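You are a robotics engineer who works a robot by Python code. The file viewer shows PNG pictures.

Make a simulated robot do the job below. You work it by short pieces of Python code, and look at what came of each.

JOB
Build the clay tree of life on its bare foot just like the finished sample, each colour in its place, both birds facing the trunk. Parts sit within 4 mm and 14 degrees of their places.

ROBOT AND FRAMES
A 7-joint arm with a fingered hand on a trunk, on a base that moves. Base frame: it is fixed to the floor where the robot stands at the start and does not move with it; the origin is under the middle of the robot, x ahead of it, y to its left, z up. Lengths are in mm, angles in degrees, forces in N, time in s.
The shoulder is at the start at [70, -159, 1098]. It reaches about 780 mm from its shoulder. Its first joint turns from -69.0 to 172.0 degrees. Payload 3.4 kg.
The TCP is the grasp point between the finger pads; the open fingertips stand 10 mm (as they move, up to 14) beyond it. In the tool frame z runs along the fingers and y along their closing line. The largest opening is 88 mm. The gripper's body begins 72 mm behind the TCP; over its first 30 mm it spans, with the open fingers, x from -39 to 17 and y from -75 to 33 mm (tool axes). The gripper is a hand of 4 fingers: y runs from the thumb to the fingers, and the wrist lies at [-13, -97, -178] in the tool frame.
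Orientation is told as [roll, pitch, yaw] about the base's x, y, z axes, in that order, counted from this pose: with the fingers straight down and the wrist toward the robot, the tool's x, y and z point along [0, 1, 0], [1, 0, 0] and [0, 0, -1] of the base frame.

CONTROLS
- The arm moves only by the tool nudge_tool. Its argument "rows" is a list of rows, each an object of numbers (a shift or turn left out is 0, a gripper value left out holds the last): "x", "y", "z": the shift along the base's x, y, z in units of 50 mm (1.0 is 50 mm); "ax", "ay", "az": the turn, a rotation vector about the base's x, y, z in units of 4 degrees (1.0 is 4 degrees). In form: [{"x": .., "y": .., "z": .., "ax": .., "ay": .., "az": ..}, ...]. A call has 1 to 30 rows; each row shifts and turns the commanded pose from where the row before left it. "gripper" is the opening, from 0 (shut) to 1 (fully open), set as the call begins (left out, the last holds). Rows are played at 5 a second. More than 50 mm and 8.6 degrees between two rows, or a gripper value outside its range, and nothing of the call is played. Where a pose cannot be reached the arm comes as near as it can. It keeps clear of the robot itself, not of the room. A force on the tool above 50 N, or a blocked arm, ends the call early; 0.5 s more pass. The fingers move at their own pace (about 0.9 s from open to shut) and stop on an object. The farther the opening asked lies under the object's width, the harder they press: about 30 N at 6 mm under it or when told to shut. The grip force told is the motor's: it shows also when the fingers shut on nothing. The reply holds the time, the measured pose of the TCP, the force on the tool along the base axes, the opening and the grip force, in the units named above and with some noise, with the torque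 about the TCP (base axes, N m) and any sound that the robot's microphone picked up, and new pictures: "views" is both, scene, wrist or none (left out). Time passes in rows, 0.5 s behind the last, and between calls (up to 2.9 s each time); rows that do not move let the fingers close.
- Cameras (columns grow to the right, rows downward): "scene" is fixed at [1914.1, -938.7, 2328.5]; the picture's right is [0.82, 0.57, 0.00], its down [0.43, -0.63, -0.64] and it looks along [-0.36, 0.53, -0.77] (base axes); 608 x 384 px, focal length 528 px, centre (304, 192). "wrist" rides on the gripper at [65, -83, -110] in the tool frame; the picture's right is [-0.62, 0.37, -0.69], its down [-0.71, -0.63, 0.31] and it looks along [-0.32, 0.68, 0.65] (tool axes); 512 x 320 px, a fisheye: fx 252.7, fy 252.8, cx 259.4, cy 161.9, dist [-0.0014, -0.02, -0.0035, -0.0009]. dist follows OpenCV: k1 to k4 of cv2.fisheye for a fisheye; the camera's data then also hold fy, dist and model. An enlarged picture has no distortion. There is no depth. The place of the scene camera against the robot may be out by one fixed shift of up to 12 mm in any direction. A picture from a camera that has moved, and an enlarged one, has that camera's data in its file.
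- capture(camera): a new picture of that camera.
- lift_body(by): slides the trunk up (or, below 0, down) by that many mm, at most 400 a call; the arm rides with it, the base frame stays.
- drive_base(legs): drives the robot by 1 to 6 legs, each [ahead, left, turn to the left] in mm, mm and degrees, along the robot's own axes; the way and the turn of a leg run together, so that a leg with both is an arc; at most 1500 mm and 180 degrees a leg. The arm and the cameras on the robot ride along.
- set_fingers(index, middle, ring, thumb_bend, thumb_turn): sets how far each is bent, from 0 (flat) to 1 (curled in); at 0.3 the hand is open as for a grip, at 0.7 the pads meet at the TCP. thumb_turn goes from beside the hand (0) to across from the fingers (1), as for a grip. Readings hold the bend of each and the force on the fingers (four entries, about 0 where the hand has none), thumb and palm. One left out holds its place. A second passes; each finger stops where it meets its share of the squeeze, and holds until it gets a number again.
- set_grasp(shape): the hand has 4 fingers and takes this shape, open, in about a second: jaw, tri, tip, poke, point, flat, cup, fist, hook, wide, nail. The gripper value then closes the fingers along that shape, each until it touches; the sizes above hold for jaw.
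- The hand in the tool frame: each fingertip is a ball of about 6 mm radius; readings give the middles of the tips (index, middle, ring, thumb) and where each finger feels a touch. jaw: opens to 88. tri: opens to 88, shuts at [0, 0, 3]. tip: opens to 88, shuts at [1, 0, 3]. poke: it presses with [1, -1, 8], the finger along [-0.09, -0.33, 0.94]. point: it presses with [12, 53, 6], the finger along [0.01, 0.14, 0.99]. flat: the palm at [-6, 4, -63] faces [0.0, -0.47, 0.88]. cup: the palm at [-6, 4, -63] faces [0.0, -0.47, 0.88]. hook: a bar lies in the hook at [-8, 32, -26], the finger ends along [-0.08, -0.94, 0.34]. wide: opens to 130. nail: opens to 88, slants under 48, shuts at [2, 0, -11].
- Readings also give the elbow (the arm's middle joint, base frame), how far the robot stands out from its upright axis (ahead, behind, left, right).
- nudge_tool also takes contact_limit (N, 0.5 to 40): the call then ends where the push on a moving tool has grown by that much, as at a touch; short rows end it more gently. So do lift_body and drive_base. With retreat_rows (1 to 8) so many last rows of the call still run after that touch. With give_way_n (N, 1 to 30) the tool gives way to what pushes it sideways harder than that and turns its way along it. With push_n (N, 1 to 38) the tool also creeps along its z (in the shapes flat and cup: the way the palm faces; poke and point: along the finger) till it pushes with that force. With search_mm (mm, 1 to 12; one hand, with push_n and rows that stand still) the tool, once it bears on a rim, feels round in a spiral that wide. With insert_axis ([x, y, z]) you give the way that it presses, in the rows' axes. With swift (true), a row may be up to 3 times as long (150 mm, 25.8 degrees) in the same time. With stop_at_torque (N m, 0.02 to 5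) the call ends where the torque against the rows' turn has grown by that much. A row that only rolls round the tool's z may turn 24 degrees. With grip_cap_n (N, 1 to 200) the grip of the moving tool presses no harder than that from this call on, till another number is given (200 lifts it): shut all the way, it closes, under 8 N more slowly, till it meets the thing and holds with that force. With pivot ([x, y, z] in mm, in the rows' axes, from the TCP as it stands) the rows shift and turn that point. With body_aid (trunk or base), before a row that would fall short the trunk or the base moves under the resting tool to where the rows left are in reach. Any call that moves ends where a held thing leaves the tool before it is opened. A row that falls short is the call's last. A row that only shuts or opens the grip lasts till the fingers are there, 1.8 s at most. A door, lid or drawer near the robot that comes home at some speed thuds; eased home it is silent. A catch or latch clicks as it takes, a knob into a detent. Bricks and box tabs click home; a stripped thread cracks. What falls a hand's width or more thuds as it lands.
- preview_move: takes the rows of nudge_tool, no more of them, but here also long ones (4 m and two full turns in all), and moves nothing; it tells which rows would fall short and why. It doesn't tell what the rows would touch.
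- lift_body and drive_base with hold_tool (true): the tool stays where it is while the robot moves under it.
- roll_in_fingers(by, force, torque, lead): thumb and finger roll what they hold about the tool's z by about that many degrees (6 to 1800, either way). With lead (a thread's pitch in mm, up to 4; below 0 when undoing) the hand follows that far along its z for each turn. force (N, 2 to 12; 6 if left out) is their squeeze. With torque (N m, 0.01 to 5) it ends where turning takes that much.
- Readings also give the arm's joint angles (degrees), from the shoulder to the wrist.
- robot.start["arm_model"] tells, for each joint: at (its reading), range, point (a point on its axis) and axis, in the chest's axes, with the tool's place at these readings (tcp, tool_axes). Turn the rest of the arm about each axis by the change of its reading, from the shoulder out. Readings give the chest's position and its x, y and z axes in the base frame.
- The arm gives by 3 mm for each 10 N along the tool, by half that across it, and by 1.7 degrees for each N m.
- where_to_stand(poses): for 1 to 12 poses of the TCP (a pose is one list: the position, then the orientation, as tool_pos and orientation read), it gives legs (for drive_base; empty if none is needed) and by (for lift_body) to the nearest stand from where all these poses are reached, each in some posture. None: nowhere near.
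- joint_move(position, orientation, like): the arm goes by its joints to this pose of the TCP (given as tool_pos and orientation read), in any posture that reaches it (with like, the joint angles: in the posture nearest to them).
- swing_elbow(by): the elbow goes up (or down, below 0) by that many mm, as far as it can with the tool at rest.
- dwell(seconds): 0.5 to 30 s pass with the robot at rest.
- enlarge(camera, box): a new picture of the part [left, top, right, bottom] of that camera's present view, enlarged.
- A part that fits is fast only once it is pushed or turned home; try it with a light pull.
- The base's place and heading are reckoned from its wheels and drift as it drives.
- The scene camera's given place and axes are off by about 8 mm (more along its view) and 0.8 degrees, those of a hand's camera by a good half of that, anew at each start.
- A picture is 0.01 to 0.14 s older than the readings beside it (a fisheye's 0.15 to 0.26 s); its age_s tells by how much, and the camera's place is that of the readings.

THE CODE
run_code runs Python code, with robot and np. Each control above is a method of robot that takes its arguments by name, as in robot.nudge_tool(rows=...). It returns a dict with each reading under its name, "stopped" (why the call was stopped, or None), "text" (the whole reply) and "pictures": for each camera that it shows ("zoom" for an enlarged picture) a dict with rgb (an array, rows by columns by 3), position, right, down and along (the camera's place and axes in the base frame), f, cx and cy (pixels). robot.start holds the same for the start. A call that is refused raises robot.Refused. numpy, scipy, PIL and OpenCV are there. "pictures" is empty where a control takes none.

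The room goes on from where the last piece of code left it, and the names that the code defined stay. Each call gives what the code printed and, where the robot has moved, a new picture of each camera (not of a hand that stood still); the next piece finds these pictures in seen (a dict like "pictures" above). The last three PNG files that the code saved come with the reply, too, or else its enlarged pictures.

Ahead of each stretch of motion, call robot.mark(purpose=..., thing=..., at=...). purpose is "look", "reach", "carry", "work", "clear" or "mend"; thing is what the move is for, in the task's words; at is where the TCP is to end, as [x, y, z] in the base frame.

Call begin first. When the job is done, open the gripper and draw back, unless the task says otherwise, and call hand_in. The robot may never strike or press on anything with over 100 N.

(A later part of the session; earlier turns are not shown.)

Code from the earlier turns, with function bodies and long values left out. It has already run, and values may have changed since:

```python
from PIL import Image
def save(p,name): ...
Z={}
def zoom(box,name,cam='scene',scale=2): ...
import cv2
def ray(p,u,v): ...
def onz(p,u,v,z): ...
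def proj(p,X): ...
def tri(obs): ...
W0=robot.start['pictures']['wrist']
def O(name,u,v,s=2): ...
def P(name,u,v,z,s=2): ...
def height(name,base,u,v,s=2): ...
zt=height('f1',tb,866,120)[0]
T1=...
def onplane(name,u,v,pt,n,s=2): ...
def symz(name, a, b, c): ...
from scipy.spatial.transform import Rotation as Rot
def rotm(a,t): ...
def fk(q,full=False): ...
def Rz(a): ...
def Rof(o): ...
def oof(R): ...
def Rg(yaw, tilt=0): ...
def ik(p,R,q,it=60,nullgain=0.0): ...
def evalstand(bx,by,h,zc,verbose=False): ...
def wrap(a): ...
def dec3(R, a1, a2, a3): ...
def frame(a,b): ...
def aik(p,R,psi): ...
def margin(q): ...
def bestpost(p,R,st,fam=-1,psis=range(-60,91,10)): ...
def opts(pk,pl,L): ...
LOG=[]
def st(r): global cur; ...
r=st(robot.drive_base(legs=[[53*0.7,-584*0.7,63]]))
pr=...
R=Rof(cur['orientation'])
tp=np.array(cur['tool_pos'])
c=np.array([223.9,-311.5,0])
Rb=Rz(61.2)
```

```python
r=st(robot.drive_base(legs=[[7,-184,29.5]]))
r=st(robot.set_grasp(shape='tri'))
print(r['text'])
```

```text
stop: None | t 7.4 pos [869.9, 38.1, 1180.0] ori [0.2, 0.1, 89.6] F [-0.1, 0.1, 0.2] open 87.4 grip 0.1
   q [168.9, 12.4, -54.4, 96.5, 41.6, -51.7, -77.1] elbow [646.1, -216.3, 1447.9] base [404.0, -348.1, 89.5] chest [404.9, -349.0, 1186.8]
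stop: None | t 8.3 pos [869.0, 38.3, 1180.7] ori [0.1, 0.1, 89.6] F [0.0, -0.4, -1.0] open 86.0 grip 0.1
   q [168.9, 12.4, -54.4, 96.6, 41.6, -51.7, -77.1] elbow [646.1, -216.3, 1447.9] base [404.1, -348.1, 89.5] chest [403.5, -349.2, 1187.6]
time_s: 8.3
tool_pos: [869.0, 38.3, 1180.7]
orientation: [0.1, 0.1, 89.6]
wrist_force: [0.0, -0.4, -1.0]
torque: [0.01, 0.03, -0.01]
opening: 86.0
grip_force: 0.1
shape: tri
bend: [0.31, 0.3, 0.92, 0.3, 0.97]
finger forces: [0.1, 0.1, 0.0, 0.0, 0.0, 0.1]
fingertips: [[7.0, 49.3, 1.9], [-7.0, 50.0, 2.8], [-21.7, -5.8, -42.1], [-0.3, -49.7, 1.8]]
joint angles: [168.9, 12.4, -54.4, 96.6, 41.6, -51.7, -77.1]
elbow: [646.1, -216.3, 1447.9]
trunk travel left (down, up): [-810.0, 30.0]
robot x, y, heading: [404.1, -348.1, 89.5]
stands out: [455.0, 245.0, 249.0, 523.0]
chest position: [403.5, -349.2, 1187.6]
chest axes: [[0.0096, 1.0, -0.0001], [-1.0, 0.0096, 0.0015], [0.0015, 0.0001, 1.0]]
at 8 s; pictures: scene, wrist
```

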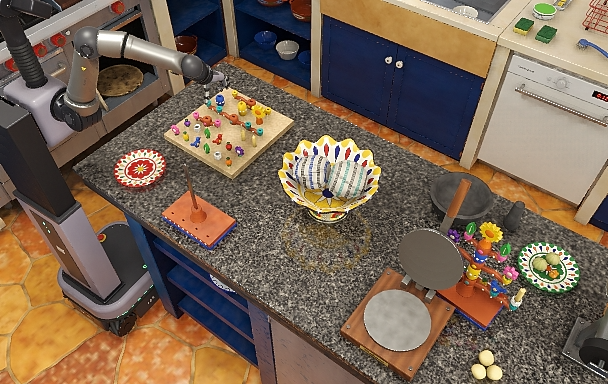

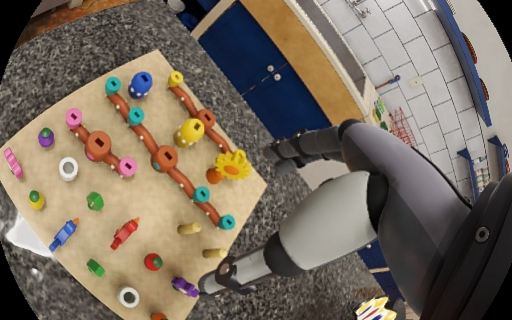

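```python
from PIL import ImageDraw
for i in range(3):
    r=robot.capture(camera='wrist');p=r['pictures']['wrist'];print(np.round(p['position'],2).tolist(),np.round(p['along'],4).tolist(),r.get('tool_pos'),r.get('time_s'),list(r.keys()))
def look(X,cam='wrist',w=None,base=None):
    if base is None: base=robot.capture(camera=cam)['pictures'][cam]
    u,v=proj(base,X);H,W=base['rgb'].shape[:2]
    w=w or (70 if cam=='wrist' else 60);h=w if cam=='wrist' else w*0.63
    box=[u-w/2,v-h/2,u+w/2,v+h/2]
    box=[float(np.clip(box[0],0,W-8)),float(np.clip(box[1],0,H-8)),float(np.clip(box[2],8,W)),float(np.clip(box[3],8,H))]
    return robot.enlarge(camera=cam,box=[int(round(b)) for b in box])['pictures']['zoom']
def ortho(p,X,half=16,res=0.1,ex=(1,0,0),ey=(0,1,0)):
    n=int(2*half/res);g=(np.arange(n)-(n-1)/2)*res
    G=np.array(X,float)+g[None,:,None]*np.array(ex,float)-g[:,None,None]*np.array(ey,float)
    uv=proj(p,G).astype(np.float32)
    return cv2.remap(p['rgb'],uv[...,0],uv[...,1],cv2.INTER_CUBIC)
def montage(ims,name,cols=5,labels=None):
    h=max(i.shape[0] for i in ims);w=max(i.shape[1] for i in ims);rows=-(-len(ims)//cols)
    M=Image.new('RGB',(w*min(cols,len(ims)),h*rows));d=ImageDraw.Draw(M)
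    for k,i in enumerate(ims):
        M.paste(Image.fromarray(i),((k%cols)*w,(k//cols)*h))
        if labels:d.text(((k%cols)*w+3,(k//cols)*h+3),labels[k],fill=(255,255,255),stroke_width=1,stroke_fill=(0,0,0))
    M.save(name+'.png')
FS={'tealWW':(693.8,174.4,968),'tealW':(753.4,170.9,968),'tealH':(827.6,167.2,965),'tealE':(901.6,163.3,968),'tealEE':(961.3,160.1,968),'yelW':(741.2,279.4,967.6),'yelH':(828.4,276.1,964.2),'yelE':(915.8,272.7,967.6),
'pinkW':(699.1,95.7,966.4),'pinkH':(747.7,102.5,963),'pinkE':(797.5,110.4,966.4),'beadB':(712.9,220,973),'beadY':(823.9,225,987),'frP':(694.1,49.5,967),'frY':(743.8,-12.2,975.6),'frR':(907.8,40.7,970.7),'frO':(958.5,-21.5,972.6),'cup1':(746.1,46.2,961),'cup2':(903.7,-19.8,961),'cand1':(918.8,110.4,983),'cand2':(973.2,108.4,983)}
FS={k:np.array(v) for k,v in FS.items()}
wb=robot.capture(camera='wrist')['pictures']['wrist']
V={'B':{}};VP={'B':dict(cur)}
for k,X in FS.items(): V['B'][k]=look(X+[-15,-10,0],base=wb)
montage([ortho(V['B'][k],X+[-15,-10,0],25,0.2) for k,X in FS.items()],'m',6,list(FS))
print([round(V['B'][k]['f']) for k in FS]);print([V['B'][k]['position'].tolist() for k in list(FS)[:4]])
```

```text
[803.0, -42.5, 1290.9] [0.3294, 0.6793, -0.6557] None None ['stopped', 'text', 'taken', 'pictures']
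[803.0, -42.5, 1290.9] [0.3294, 0.6793, -0.6557] None None ['stopped', 'text', 'taken', 'pictures']
[803.0, -42.5, 1290.9] [0.3294, 0.6793, -0.6557] None None ['stopped', 'text', 'taken', 'pictures']
[958, 1219, 1514, 1666, 1698, 1360, 1629, 1786, 759, 1021, 1278, 1151, 1594, 589, 547, 1249, 1188, 831, 906, 1574, 1558]
[[803.0, -42.5, 1290.9], [803.0, -42.5, 1290.9], [803.0, -42.5, 1290.9], [803.0, -42.5, 1290.9]]
at 8 s; pictures: m.png
```

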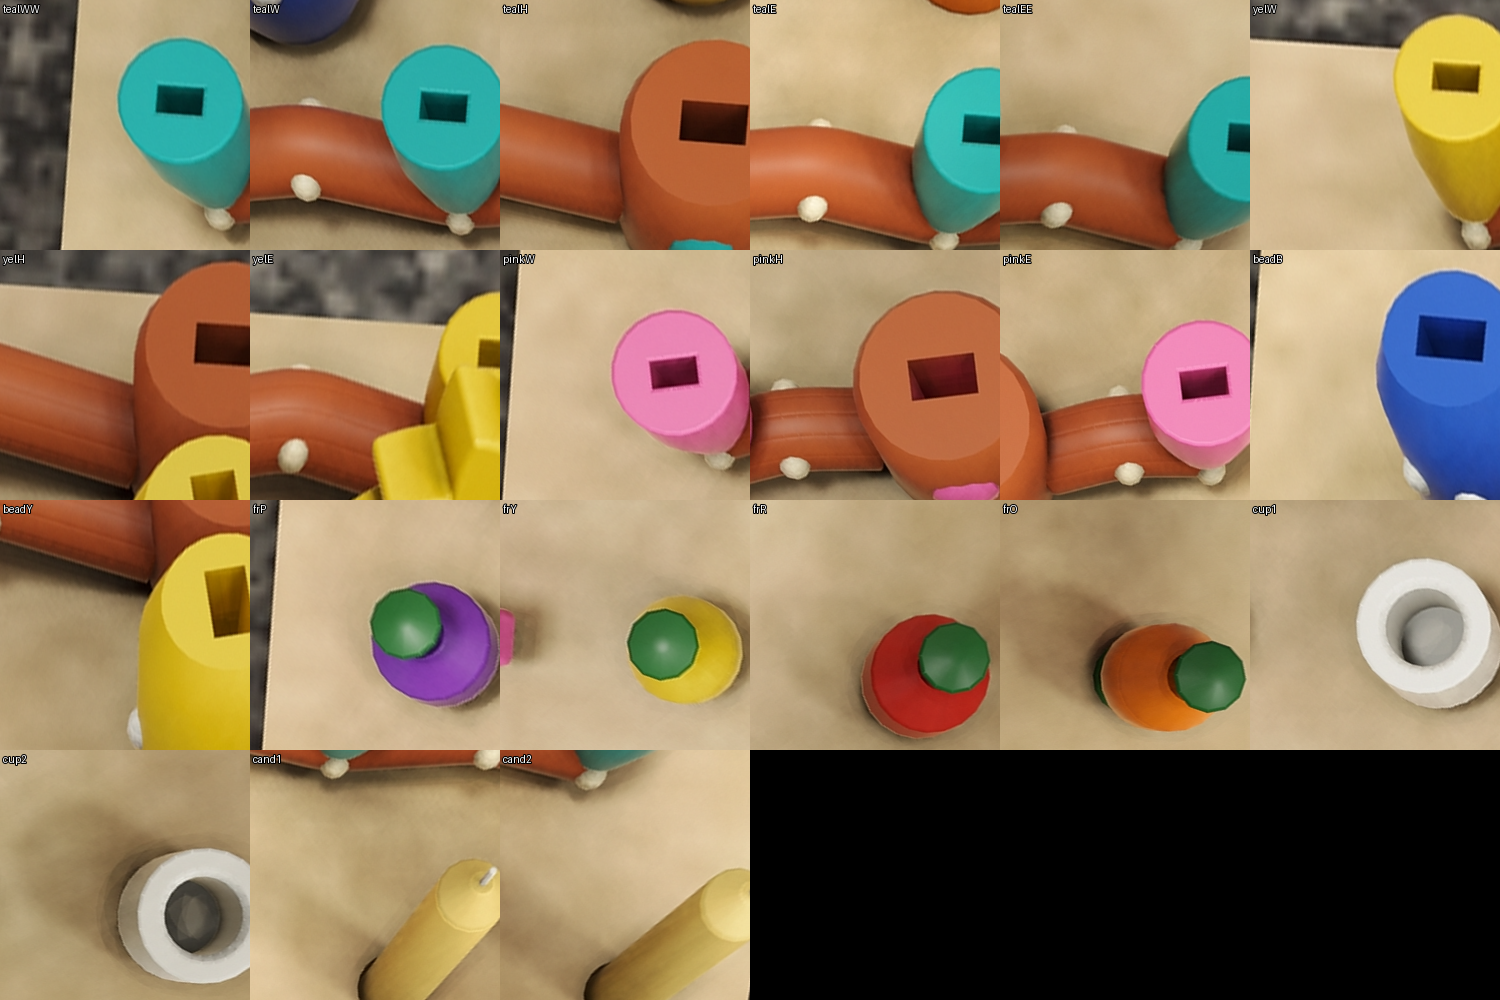

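```python
from scipy import ndimage as ndi
def det_hole(p,X,half=14,res=0.1,size=(9.4,5.6),rmax=9,ex=(1,0,0),ey=(0,1,0)):
    X=np.array(X,float);ex=np.array(ex,float);ey=np.array(ey,float)
    for it in range(2):
        im=ortho(p,X,half,res,ex,ey);n=im.shape[0]
        g=cv2.GaussianBlur(im.astype(np.float32).max(2)*0.5+im.astype(np.float32).mean(2)*0.5,(0,0),1.0)
        yy,xx=np.mgrid[:n,:n];rr=np.hypot(xx-(n-1)/2,yy-(n-1)/2)*res
        resp=ndi.uniform_filter(g,int(4/res))/ndi.uniform_filter(g,int(16/res))
        resp[rr>(rmax if it==0 else 2)]=9;cy,cx=np.unravel_index(resp.argmin(),resp.shape)
        r2=np.hypot(xx-cx,yy-cy)*res;R0_=np.hypot(*size)/2
        bg=np.median(g[(r2>R0_+1.5)&(r2<R0_+3.5)])
        m=g<bg*0.80;m=ndi.binary_opening(m,iterations=3);lab,_=ndi.label(m)
        if lab[cy,cx]==0:return None
        m=ndi.binary_fill_holes(lab==lab[cy,cx])
        ys,xs=np.nonzero(m);c=np.array([xs.mean(),ys.mean()])
        X=X+ex*(c[0]-(n-1)/2)*res-ey*(c[1]-(n-1)/2)*res
    w,v=np.linalg.eigh(np.cov(np.c_[xs,-ys].T));ang=np.degrees(np.arctan2(v[1,1],v[0,1]));ang=(ang+45)%180-45
    dims=np.sqrt(12*w[::-1])*res
    vis=im.copy();cs,_=cv2.findContours(m.astype(np.uint8),cv2.RETR_EXTERNAL,cv2.CHAIN_APPROX_NONE);cv2.drawContours(vis,cs,-1,(255,255,255),1)
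    return dict(X=X,ang=ang,dims=dims,vis=vis,uv=proj(p,X))
def det_mask(p,X,fn,half=14,res=0.1,ex=(1,0,0),ey=(0,1,0),op=3):
    X=np.array(X,float);ex=np.array(ex,float);ey=np.array(ey,float)
    for it in range(2):
        im=ortho(p,X,half,res,ex,ey);n=im.shape[0]
        m=fn(cv2.GaussianBlur(im.astype(np.float32),(0,0),1.0));m=ndi.binary_opening(ndi.binary_fill_holes(m),iterations=op);lab,k=ndi.label(m)
        if k==0:return None
        m=lab==(np.bincount(lab.ravel())[1:].argmax()+1)
        ys,xs=np.nonzero(m);c=np.array([xs.mean(),ys.mean()])
        X=X+ex*(c[0]-(n-1)/2)*res-ey*(c[1]-(n-1)/2)*res
    w,v=np.linalg.eigh(np.cov(np.c_[xs,-ys].T));ang=np.degrees(np.arctan2(v[1,1],v[0,1]));ang=(ang+45)%180-45
    vis=im.copy();cs,_=cv2.findContours(m.astype(np.uint8),cv2.RETR_EXTERNAL,cv2.CHAIN_APPROX_NONE);cv2.drawContours(vis,cs,-1,(255,255,255),1)
    return dict(X=X,ang=ang,dims=4*np.sqrt(w[::-1])*res,vis=vis,uv=proj(p,X))
green=lambda a:(a[...,1]>a[...,0]*1.15)&(a[...,1]>a[...,2]*1.1)
HOLES=['tealWW','tealW','tealH','tealE','tealEE','yelW','yelH','yelE','pinkW','pinkH','pinkE','beadB','beadY'];CAPS=['frP','frY','frR','frO']
def detect(k,p,X,**kw):
    if k.startswith('fr'): return det_mask(p,X,green)
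    big=k.endswith('H') or k.startswith('bead')
    return det_hole(p,X,size=(13.5,8) if big else (9.4,5.6),**kw)
D={'B':{},'S':{}};ims=[];labs=[]
for k in HOLES+CAPS:
    X=FS[k]+[-4,-8,15];p=look(X,base=wb);d=detect(k,p,X)
    if d: d['p']=p;D['B'][k]=d;ims.append(d['vis']);labs.append(k);print(k,d['X'],round(d['ang'],1),d['dims'])
montage(ims,'m',6,labs)
SP={'tealWW':'t2','tealW':'t2','tealH':'t2','tealE':'t2','tealEE':'t2','yelW':'t2','yelH':'t2','yelE':'t2','pinkW':'t1','pinkH':'t1','pinkE':'t1','beadB':'t2','beadY':'t2','frP':'t1','frY':'t1','frR':'t1','frO':'t1','h1':'f1','h2':'f1','h3':'f1','h4':'f1'}
FS.update(h1=np.array([945.8,-298.9,942]),h2=np.array([995.1,-300.6,942]),h3=np.array([1055,-302.8,942]),h4=np.array([1104.6,-304.4,942]))
ims=[];labs=[]
for k,nm in SP.items():
    p=Z[nm];d=detect(k,p,FS[k])
    if d: d['p']=p;D['S'][k]=d;ims.append(d['vis']);labs.append(k);print('S',k,d['X'],round(d['ang'],1),d['dims'])
montage(ims,'m2',6,labs)
```

```text
tealWW [695.1 159.4 983. ] -4.3 [9.1 5.5]
tealW [754.6 154.8 983. ] -4.0 [9.1 5.5]
tealH [829.1 148.4 980. ] -4.0 [12.9  7.9]
yelW [737.8 279.1 982.6] 91.9 [0.9 0.9]
yelH [832.7 257.6 979.2] -3.5 [12.9  7.9]
pinkW [699.   80.2 981.4] 7.3 [9.1 5.5]
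pinkH [749.   85.9 978. ] 6.9 [12.8  7.8]
pinkE [798.5  92.1 981.4] 7.5 [9.1 5.5]
beadB [717.4 205.  988. ] -5.2 [12.9  7.9]
beadY [ 810.1  215.3 1002. ] 36.8 [21.3 13.2]
frP [690.8  35.9 982. ] -17.5 [13.3 13.2]
frY [739.6 -26.9 990.6] 49.3 [13.3 13.2]
frR [903.7  21.  985.7] 22.2 [13.3 13. ]
frO [953.1 -42.  987.6] -22.0 [13.4 13.2]
S tealWW [693.9 174.2 968. ] -3.0 [8.9 5.5]
S tealW [753.3 171.1 968. ] -5.1 [9.  5.5]
S tealH [828.3 166.6 965. ] -2.5 [12.8  7.9]
S tealE [901.8 163.6 968. ] 0.1 [9.  5.5]
S tealEE [961.3 160.5 968. ] -4.2 [9.2 5.5]
S yelW [741.1 279.8 967.6] -1.9 [8.9 5.4]
S yelH [828.7 275.9 964.2] -1.8 [12.8  7.9]
S yelE [915.5 273.  967.6] -3.9 [8.9 5.4]
S pinkW [699.   95.7 966.4] 9.2 [8.9 5.3]
S pinkH [748.6 102.6 963. ] 8.3 [12.7  7.8]
S pinkE [797.2 110.4 966.4] 9.0 [8.9 5.2]
S beadB [713.4 220.4 973. ] -3.5 [12.8  7.9]
S beadY [823.8 224.8 987. ] 99.7 [12.7  7.7]
S frP [695.1  48.6 967. ] -38.6 [15.6 12.5]
S frY [744.8 -12.5 975.6] -34.3 [13.9 12.9]
S frR [908.5  39.7 970.7] -38.8 [13.5 12.8]
S frO [959.  -21.8 972.6] -35.2 [13.3 13. ]
S h1 [ 945.9 -298.9  942. ] -0.3 [9.  5.6]
S h2 [ 995.2 -300.6  942. ] -2.6 [9.1 5.7]
S h3 [1054.8 -302.7  942. ] -1.2 [9.  5.6]
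S h4 [1104.4 -304.4  942. ] -0.8 [9.  5.6]
at 8 s; pictures: m.png, m2.png
```

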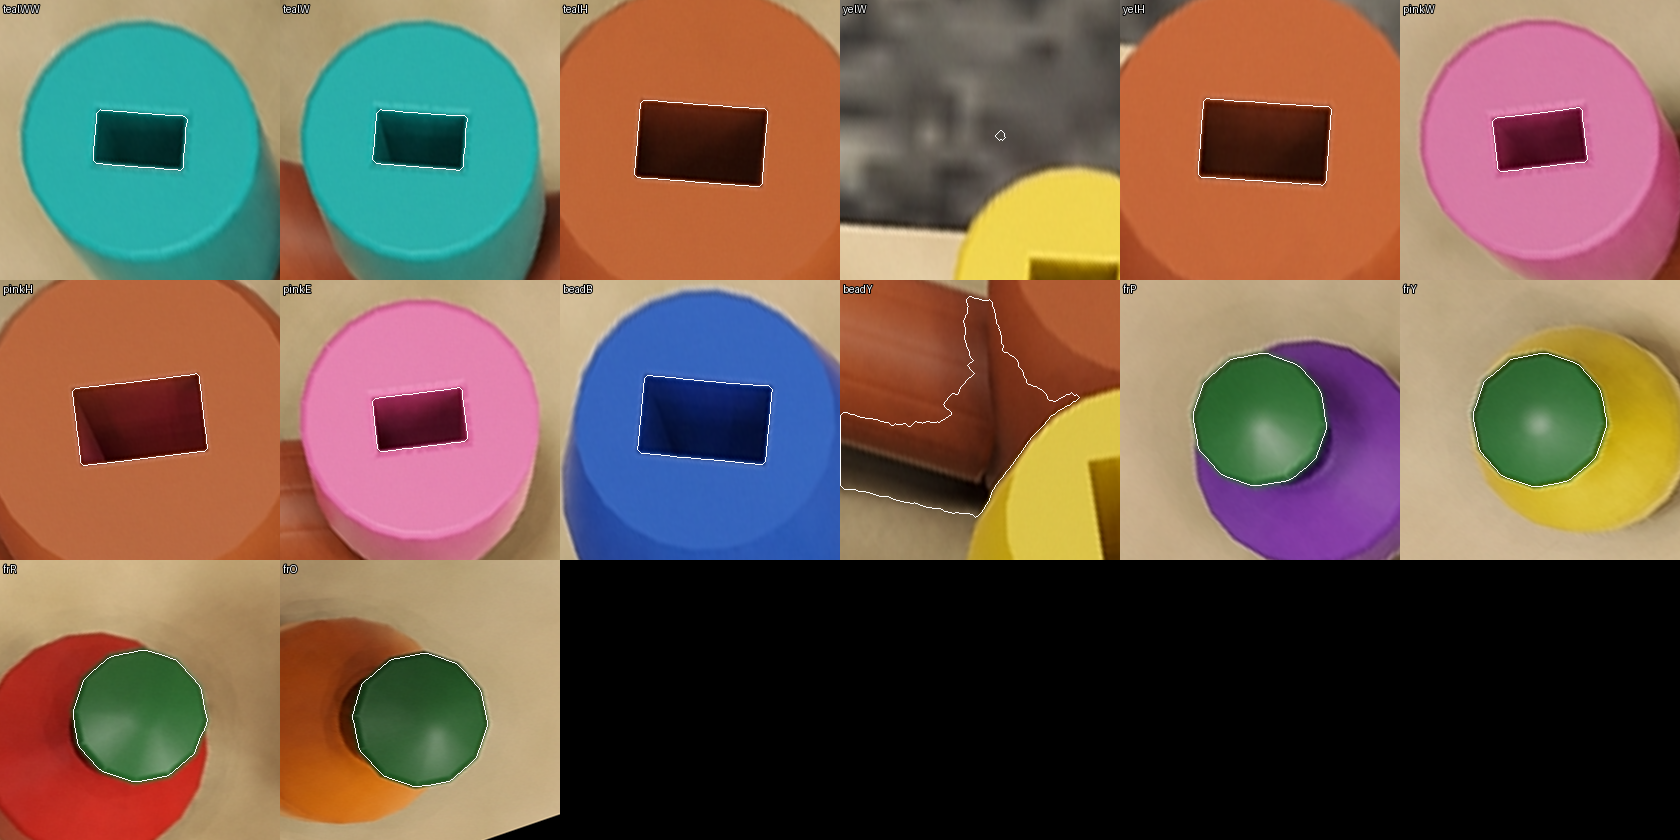

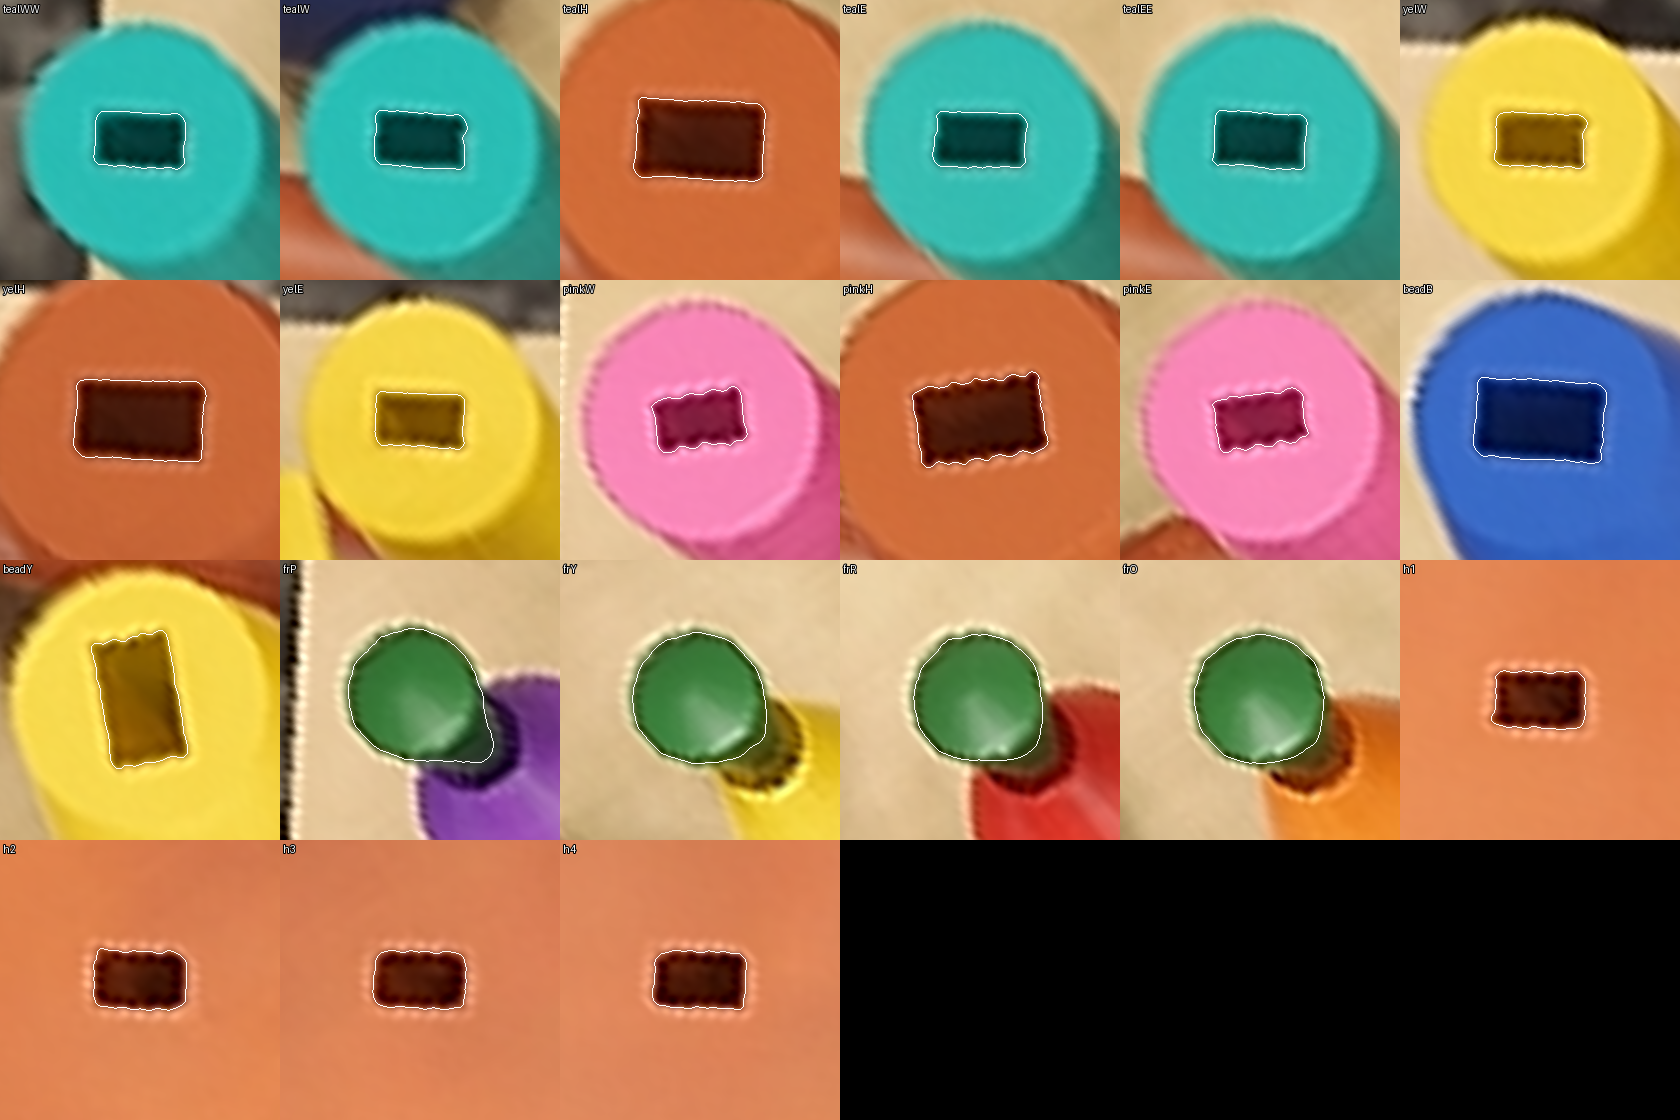

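```python
ims=[];labs=[]
for k in ['tealE','tealEE','yelW','yelE','beadY']:
    X=FS[k]+[1,-18,15]+(np.array([2,-2,0]) if k!='yelW' else np.array([3,2,0]));p=look(X,base=wb);d=detect(k,p,X,rmax=5)
    if d: d['p']=p;D['B'][k]=d;ims.append(d['vis']);labs.append(k);print(k,d['X'],round(d['ang'],1),d['dims'])
montage(ims,'m',6,labs)
p=zoom([150,30,250,110],'handB')
print(proj(p,wb['position']+[0,18,-15])*2)
bodies=dict(frP=(370,158),frY=(353,318),frR=(860,435),frO=(858,620))
for k,nm in dict(frP='fr_purple',frY='fr_yellow',frR='fr_red',frO='fr_orange').items(): print(k,height('t1',P('t1',*T1[nm],zt),*bodies[k])[0]-zt)
p=zoom([170,110,225,150],'t3')
```

```text
tealE [903.9 143.2 983. ] -4.3 [9.2 5.5]
tealEE [963.9 138.5 983. ] -4.0 [9.2 5.5]
yelW [745.2 263.8 982.6] -3.5 [9.1 5.3]
yelE [921.8 248.3 982.6] 109.3 [20.4  6.6]
beadY [ 828.6  206.6 1002. ] 98.0 [12.8  7.9]
[411.8 419.1]
frP 13.191643753902326
frY 17.46878653117392
frR 14.631577242583944
frO 15.577264529533295
at 8 s; pictures: m.png, handB.png, t3.png
```

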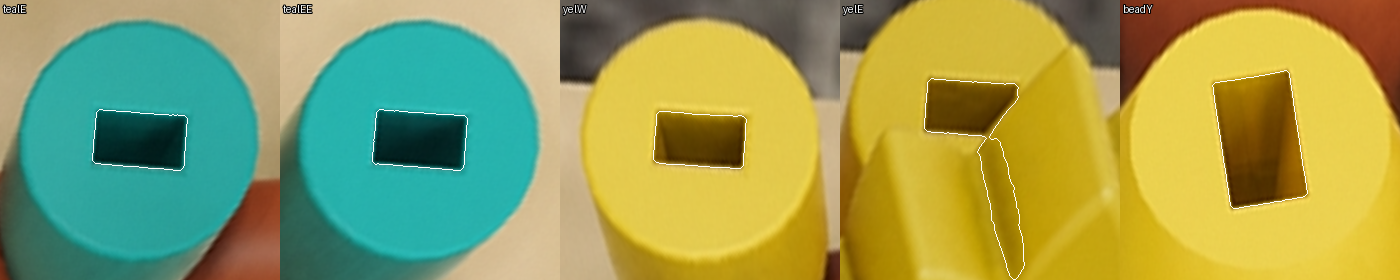

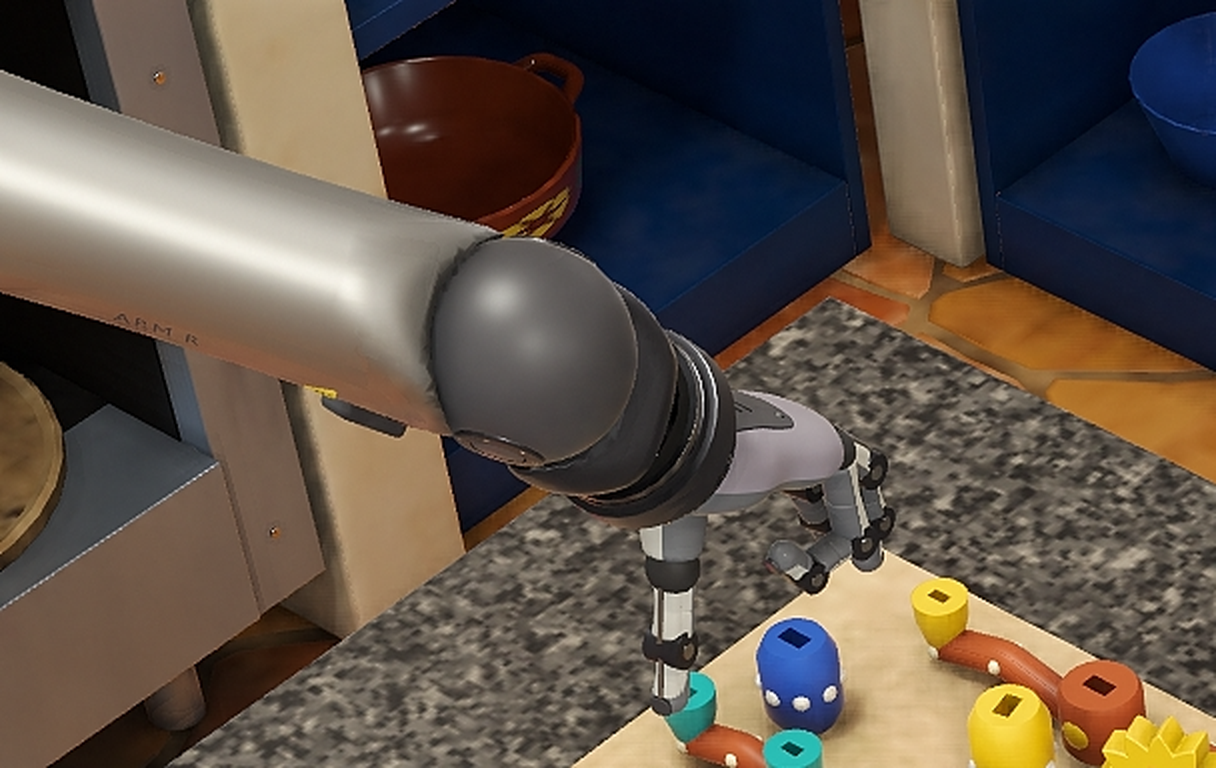

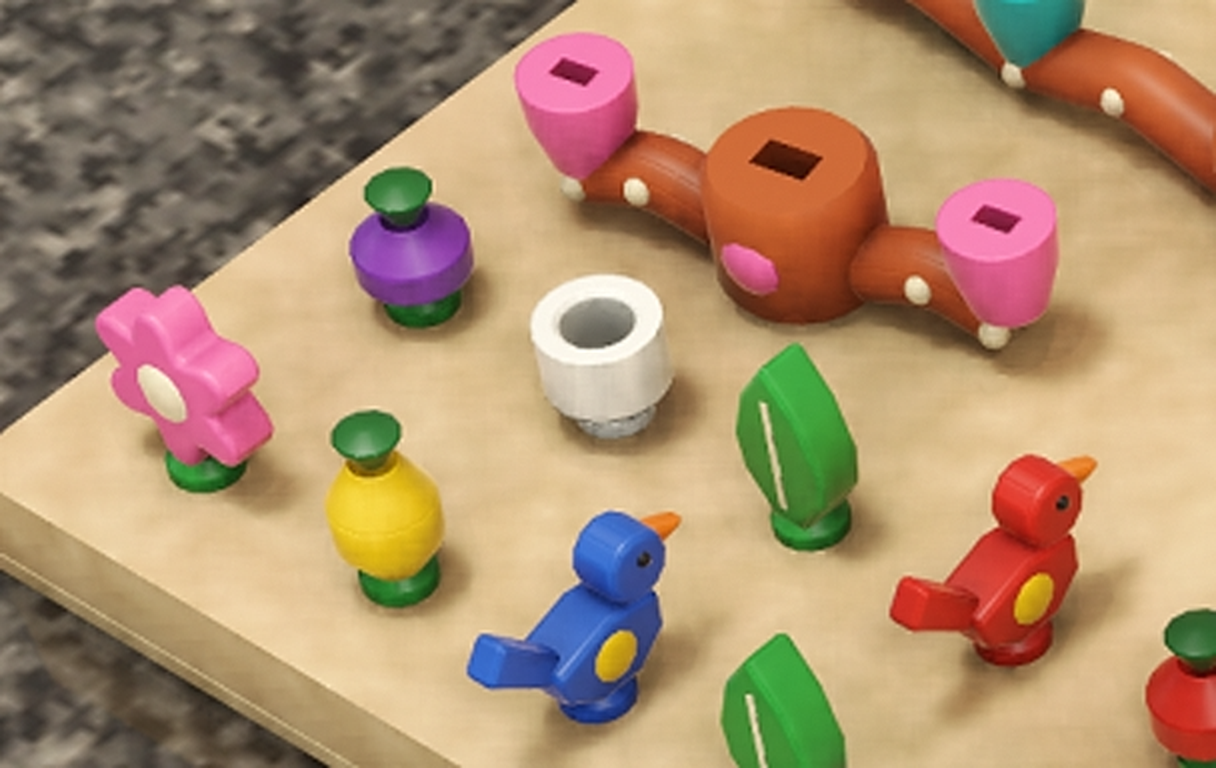

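```python
D['B'].pop('yelE',None)
from scipy.spatial.transform import Slerp
CMD={'p':np.mean([l['tool_pos'] for l in LOG[-2:]],0),'R':Rof(np.mean([l['orientation'] for l in LOG[-2:]],0))}
def mkrows(wps,p0=None,R0_=None,v=40,w=7,ease=True,smooth=0):
    p=CMD['p'].copy() if p0 is None else np.array(p0,float);R=CMD['R'].copy() if R0_ is None else R0_
    Ps=[p];Rs=[R];T=[0.]
    for q,Q in wps:
        q=np.array(q,float);Q=Rs[-1] if Q is None else Q
        a=np.degrees(np.linalg.norm(Rot.from_matrix(Q@Rs[-1].T).as_rotvec()))
        T.append(T[-1]+max(np.linalg.norm(q-Ps[-1])/v,a/w,1e-3));Ps.append(q);Rs.append(Q)
    T=np.array(T);Ps=np.array(Ps);sl=Slerp(T,Rot.from_matrix(np.array(Rs)))
    n=max(1,int(np.ceil(T[-1]-1e-6)))
    wt=np.ones(n)
    if ease and n>=2:
        n=int(np.ceil(T[-1]+1));wt=np.ones(n);wt[0]=wt[-1]=0.5
    ts=np.r_[0,np.cumsum(wt)]/wt.sum()*T[-1];ts[-1]=T[-1]
    PP=np.array([np.interp(ts,T,Ps[:,i]) for i in range(3)]).T;RR=sl(np.clip(ts,0,T[-1]))
    for _ in range(smooth): PP[1:-1]=0.25*PP[:-2]+0.5*PP[1:-1]+0.25*PP[2:]
    rows=[]
    for i in range(n):
        d=(PP[i+1]-PP[i])/50;a=np.degrees((RR[i+1]*RR[i].inv()).as_rotvec())/4
        rows.append(dict(x=float(d[0]),y=float(d[1]),z=float(d[2]),ax=float(a[0]),ay=float(a[1]),az=float(a[2])))
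    return rows,Ps[-1],Rs[-1]
def go(wps,grip=None,v=40,w=7,ease=True,smooth=0,hold=0,**kw):
    rows,pe,Re=mkrows(wps,v=v,w=w,ease=ease,smooth=smooth);rows+=[dict(x=0.0)]*hold
    if grip is not None: kw['gripper']=grip
    for i in range(0,len(rows),30):
        r=st(robot.nudge_tool(rows=rows[i:i+30],**kw))
        if r['stopped']:break
    if r['stopped']: CMD['p']=np.array(r['tool_pos']);CMD['R']=Rof(r['orientation'])
    else: CMD['p']=pe;CMD['R']=Re
    print('   cmd-meas',np.round(CMD['p']-r['tool_pos'],1),np.degrees(Rot.from_matrix(CMD['R']@Rof(r['orientation']).T).as_rotvec()).round(2).tolist())
    return r
def prev(wps,**kw):
    rows,_,_=mkrows(wps,v=300,w=60,ease=False,**kw);print(len(rows),robot.preview_move(rows=rows)['text'])
def prevw(wps):
    p=CMD['p'];R=CMD['R'];rows=[]
    for q,Q in wps:
        d=(np.array(q)-p)/50;a=np.degrees(Rot.from_matrix(Q@R.T).as_rotvec())/4;p=np.array(q,float);R=Q
        rows.append(dict(x=float(d[0]),y=float(d[1]),z=float(d[2]),ax=float(a[0]),ay=float(a[1]),az=float(a[2])))
    print(robot.preview_move(rows=rows)['text'])
prevw([([904,21,1040],Rg(45,15)),([904,21,972],Rg(45,15)),([904,21,1060],Rg(45,15)),([940,-320,1060],Rg(45,15)),([940,-320,975],Rg(45,15))])
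prevw([([904,21,1040],Rg(45,15)),([904,21,972],Rg(45,15)),([904,21,1060],Rg(45,15)),([940,-320,1060],Rg(-45,15)),([940,-320,975],Rg(-45,15))])
robot.mark(purpose='reach',thing='red fruit',at=[904,21,972])
r=go([([890,28,1105],Rg(65,8))],grip=0.45)
print(r['fingertips'],r['bend'])
```

```text
every row is in reach
fingertips at the last pose, as now bent (base frame): [[968.0, -281.0, 976.0], [978.0, -289.0, 972.0], [956.0, -347.0, 1011.0], [903.0, -355.0, 975.0]]
every row is in reach
fingertips at the last pose, as now bent (base frame): [[978.0, -350.0, 976.0], [970.0, -360.0, 972.0], [912.0, -338.0, 1011.0], [903.0, -285.0, 975.0]]
stop: None | t 9.9 pos [889.6, 26.8, 1106.3] ori [8.0, 0.2, 64.8] F [-0.2, 0.9, -0.8] open 39.9 grip 0.1
   q [155.9, 10.7, -61.6, 106.1, 68.5, -44.0, -78.2] elbow [642.1, -159.3, 1426.8] base [404.1, -348.1, 89.5] chest [403.4, -349.0, 1187.8]
   cmd-meas [ 0.4  1.2 -1.3] [0.18, -0.08, 0.2]
[[7.3, 25.2, 2.7], [-6.9, 25.7, 2.5], [-21.3, -6.8, -45.8], [-0.3, -26.8, 1.7]] [0.53, 0.52, 0.95, 0.51, 1.0]
at 10 s; pictures: scene, wrist
```

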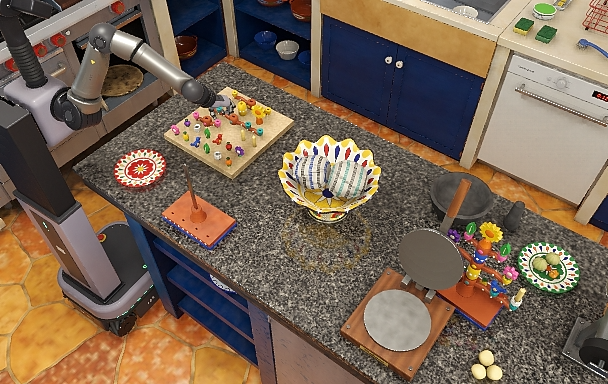

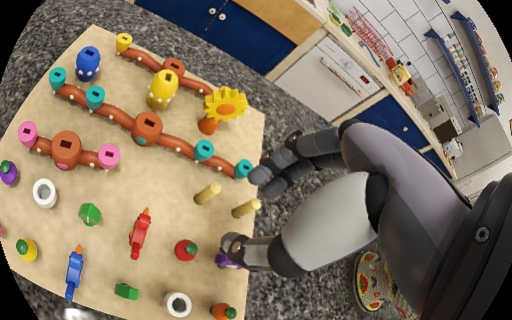

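```python
EST={k:d['X'].copy() for k,d in D['B'].items()}
def survey(name,keys,show=True,rmax=6,w=None):
    r=robot.capture(camera='wrist');b=r['pictures']['wrist'];print(r['text'],r['taken'],b['position'].tolist())
    D.setdefault(name,{});VP[name]=dict(cur);VP[name]['cam']={k:v for k,v in b.items() if k!='rgb'};VP[name]['cmd']=(CMD['p'].copy(),CMD['R'].copy());ims=[];labs=[]
    for k in keys:
        u,v=proj(cal(b),EST[k])
        if not(8<u<504 and 8<v<312):continue
        p=look(EST[k],base=cal(b),w=w or int(np.clip(36*252/np.linalg.norm(EST[k]-b['position'])*1.5,60,110)));d=detect(k,cal(p),EST[k],**({} if k.startswith('fr') else dict(rmax=rmax)))
        if d: d['p']=p;D[name][k]=d;ims.append(d['vis']);labs.append(k);print(k,d['X']-EST[k],round(d['ang'],1),d['dims'])
    if show and ims:montage(ims,'m',6,labs)
def cal(p): return p
survey('C',[k for k in EST])
```

```text
taken  [810.7, -24.7, 1224.9]
tealWW [-0.3  2.   0. ] -4.2 [9.  5.4]
tealW [-0.2  1.8  0. ] -4.7 [9.1 5.4]
tealH [0.1 1.5 0. ] -4.3 [12.8  7.9]
yelW [0.1 2.2 0. ] -3.7 [9.1 5.3]
yelH [0.4 1.8 0. ] -3.8 [12.9  7.9]
pinkW [-0.7  1.7  0. ] 7.1 [9.1 5.5]
pinkH [-0.5  1.6  0. ] 6.8 [12.9  7.9]
pinkE [-0.1  1.5  0. ] 7.4 [9.2 5.5]
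beadB [-0.5  2.6  0. ] -5.3 [13.   7.9]
beadY [0.2 2.2 0. ] 97.9 [12.8  7.9]
frY [-0.5  1.4  0. ] 50.1 [13.3 13.2]
frR [-0.1  0.9  0. ] 10.2 [13.4 13.2]
tealE [0.5 1.4 0. ] -4.3 [9.2 5.5]
tealEE [0.7 1.2 0. ] -3.8 [9.3 5.5]
at 10 s; pictures: m.png
```

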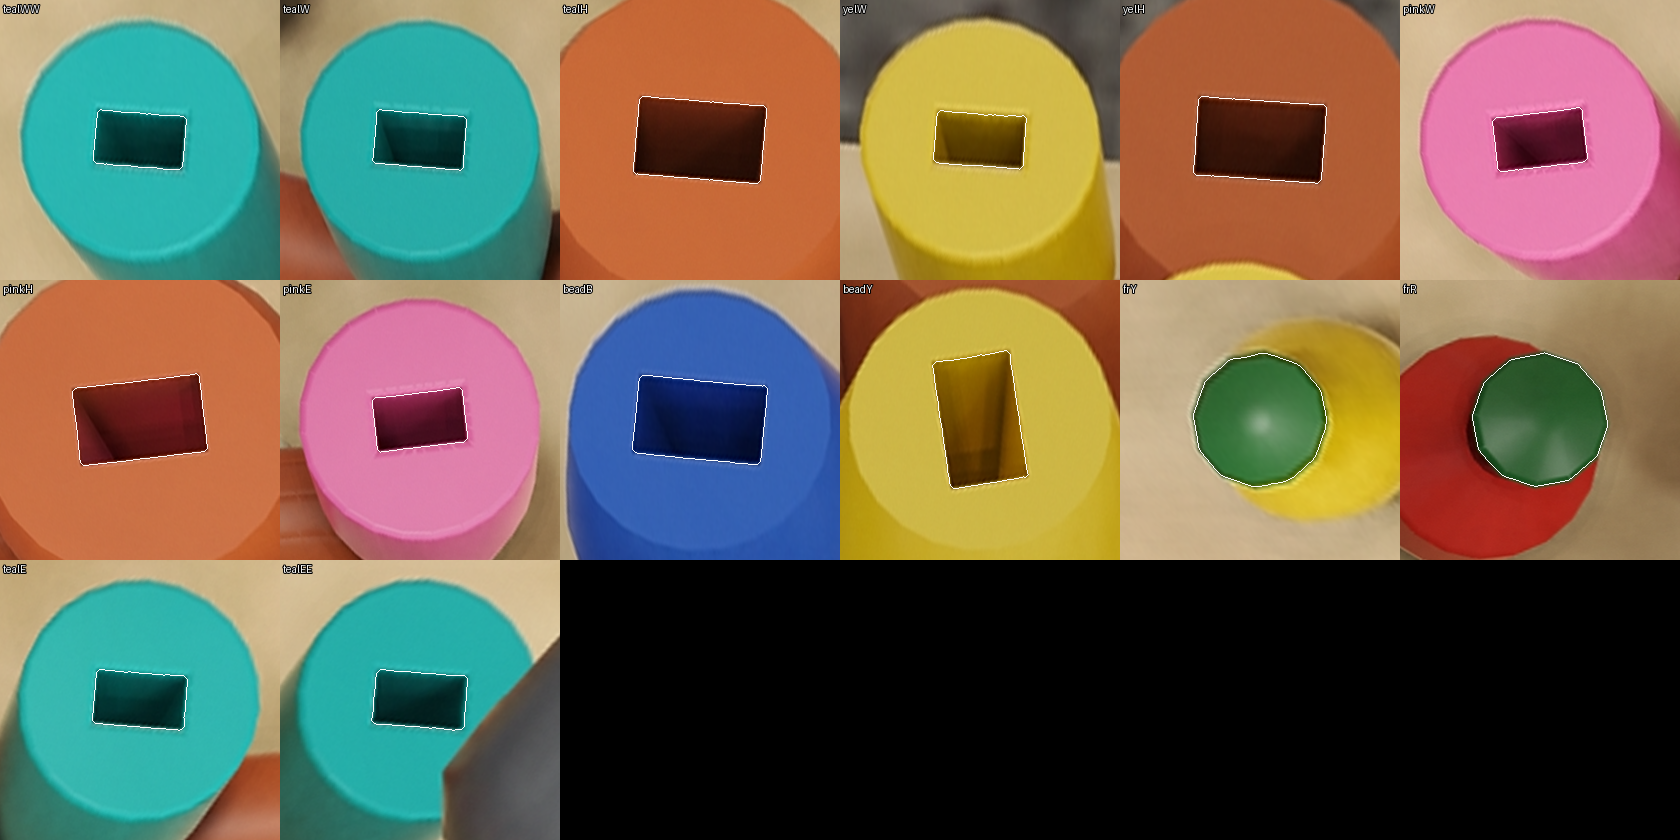

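```python
r=go([([904,21,1015],Rg(45,15))],hold=1)
survey('D',[k for k in EST])
```

```text
stop: None | t 12.3 pos [902.7, 20.2, 1017.7] ori [14.8, 0.2, 44.6] F [0.1, 0.2, 0.0] open 40.4 grip 0.1
   q [151.8, 20.4, -56.3, 112.7, 95.5, -30.0, -89.8] elbow [683.6, -148.9, 1405.1] base [404.1, -348.1, 89.5] chest [403.5, -349.1, 1188.0]
   cmd-meas [ 1.3  0.8 -2.7] [0.28, -0.0, 0.4]
taken  [820.1, -11.8, 1140.6]
tealW [-1.7  1.   0. ] -4.7 [9.  5.4]
tealH [-1.5  0.6  0. ] -4.3 [12.8  7.8]
yelW [-1.7  0.6  0. ] -4.1 [9.  5.2]
yelH [-0.5  3.   0. ] -8.6 [13.5  2.6]
pinkH [-2.1  1.2  0. ] 7.0 [12.9  7.8]
pinkE [-1.7  1.3  0. ] 7.1 [9.2 5.4]
beadB [-2.8  2.7  0. ] -5.1 [13.  8.]
beadY [-1.7  2.3  0. ] 98.4 [12.8  7.9]
frR [-1.8  0.8  0. ] -1.9 [13.4 13.1]
frO [-1.8  1.1  0. ] -22.6 [13.5 13.2]
tealE [-1.3  1.1  0. ] -4.0 [9.1 5.4]
tealEE [-1.1  1.1  0. ] -4.1 [9.2 5.4]
at 12 s; pictures: scene, wrist, m.png
```

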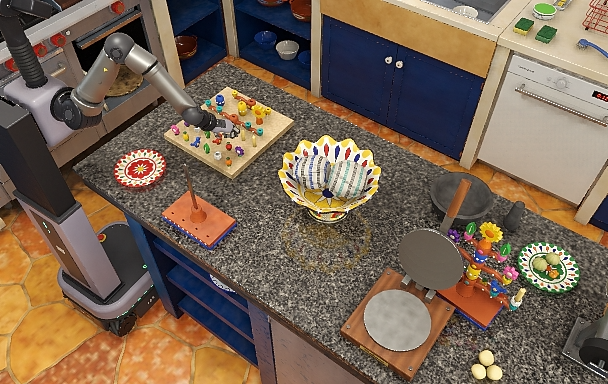

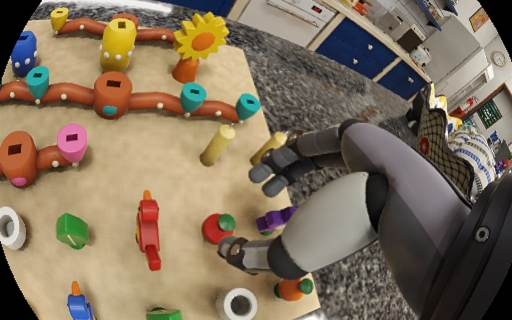

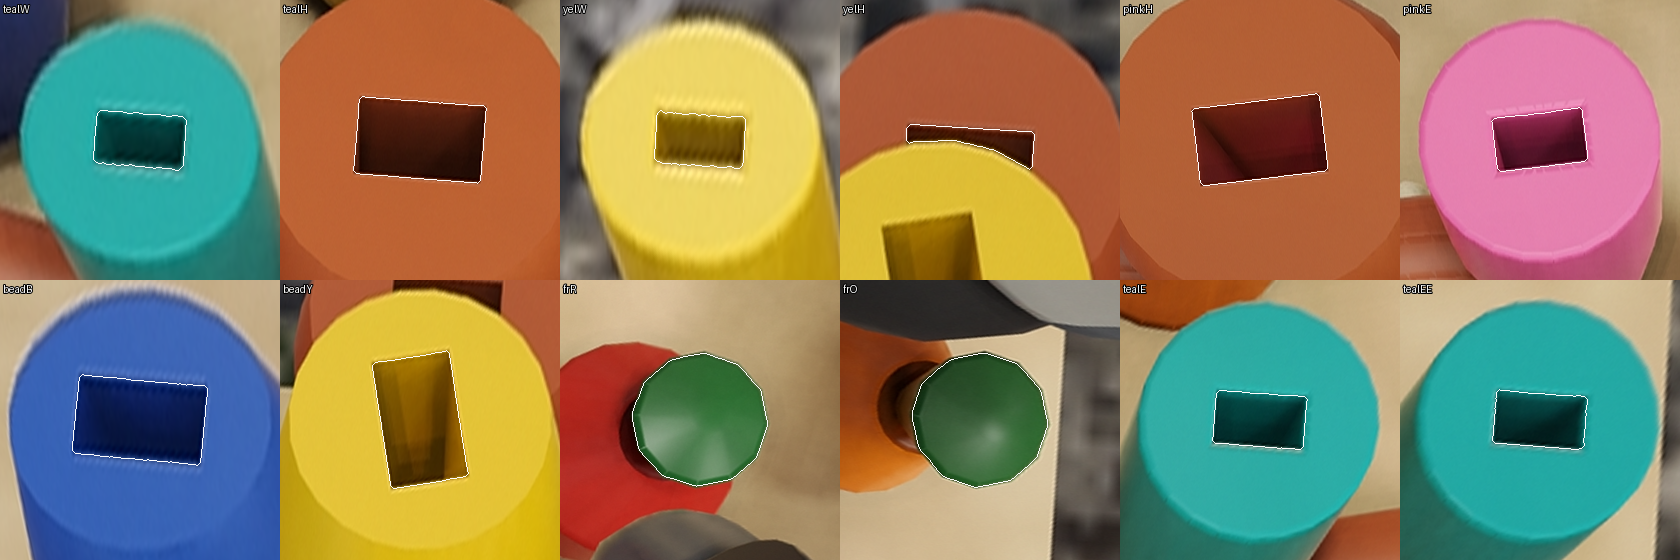

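```python
D['D'].pop('yelH')
def camR(p): return np.array([p['right'],p['down'],p['along']]).T
def rel(p,r):
    R=Rof(r['orientation']);return R.T@(p['position']-np.array(r['tool_pos'])),R.T@camR(p)
VP['B']['cam']={k:v for k,v in wb.items() if k!='rgb'}
t0,Q0=rel(W0,robot.start)
for nm,p,r in [('0',W0,robot.start),('B',wb,VP['B']),('C',VP['C']['cam'],VP['C']),('D',VP['D']['cam'],VP['D']),('Dseen',seen['wrist'],VP['D'])]:
    t,Q=rel(p,r);print(nm,t.round(2).tolist(),np.degrees(Rot.from_matrix(Q@Q0.T).as_rotvec()).round(2).tolist(),p['position'].tolist(),p['age_s'])
for i in range(3):
    r=robot.dwell(seconds=0.5);p=robot.capture(camera='wrist')['pictures']['wrist'];t,Q=rel(p,r)
    print(r['time_s'],r['tool_pos'],r['orientation'],r['joint angles'],p['position'].tolist(),p['along'].tolist(),t.round(2).tolist(),np.degrees(Rot.from_matrix(Q@Q0.T).as_rotvec()).round(2).tolist())
    d=detect('pinkE',look(EST['pinkE']),EST['pinkE']);print(d['X'].round(2).tolist(),d['uv'].round(2).tolist())
```

```text
0 [66.4, -82.38, -108.31] [-0.0, 0.0, 0.0] [308.6, -396.3, 1200.2] 0.214
B [65.63, -81.45, -109.94] [0.05, 0.02, 0.16] [803.0, -42.5, 1290.9] 0.21
C [65.45, -80.61, -110.28] [-0.09, -0.01, 0.04] [810.7, -24.7, 1224.9] 0.209
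D [65.37, -81.71, -109.55] [0.13, -0.05, -0.08] [820.1, -11.8, 1140.6] 0.226
Dseen [65.37, -81.71, -109.55] [0.13, -0.05, -0.08] [820.1, -11.8, 1140.6] 0.226
12.8 [902.7, 20.2, 1017.9] [14.9, 0.2, 44.6] [151.8, 20.3, -56.3, 112.7, 95.5, -30.1, -89.7] [820.2, -11.8, 1140.8] [0.587, 0.3745, -0.7178] [65.49, -81.64, -109.46] [0.13, -0.13, -0.09]
[797.71, 92.95, 981.4] [297.35, 270.22]
13.3 [902.7, 20.2, 1017.9] [14.9, 0.2, 44.6] [151.8, 20.4, -56.3, 112.7, 95.5, -30.1, -89.7] [820.2, -11.8, 1140.8] [0.587, 0.3745, -0.7177] [65.49, -81.64, -109.46] [0.12, -0.13, -0.1]
[797.75, 92.86, 981.4] [297.55, 270.89]
13.8 [902.7, 20.2, 1017.8] [14.9, 0.2, 44.6] [151.8, 20.4, -56.3, 112.7, 95.5, -30.1, -89.7] [820.2, -11.8, 1140.8] [0.587, 0.3744, -0.7178] [65.52, -81.64, -109.55] [0.13, -0.14, -0.09]
[797.73, 92.86, 981.4] [297.43, 270.73]
at 14 s; pictures: scene, wrist, 119_zoom.png, 123_zoom.png, 127_zoom.png
```

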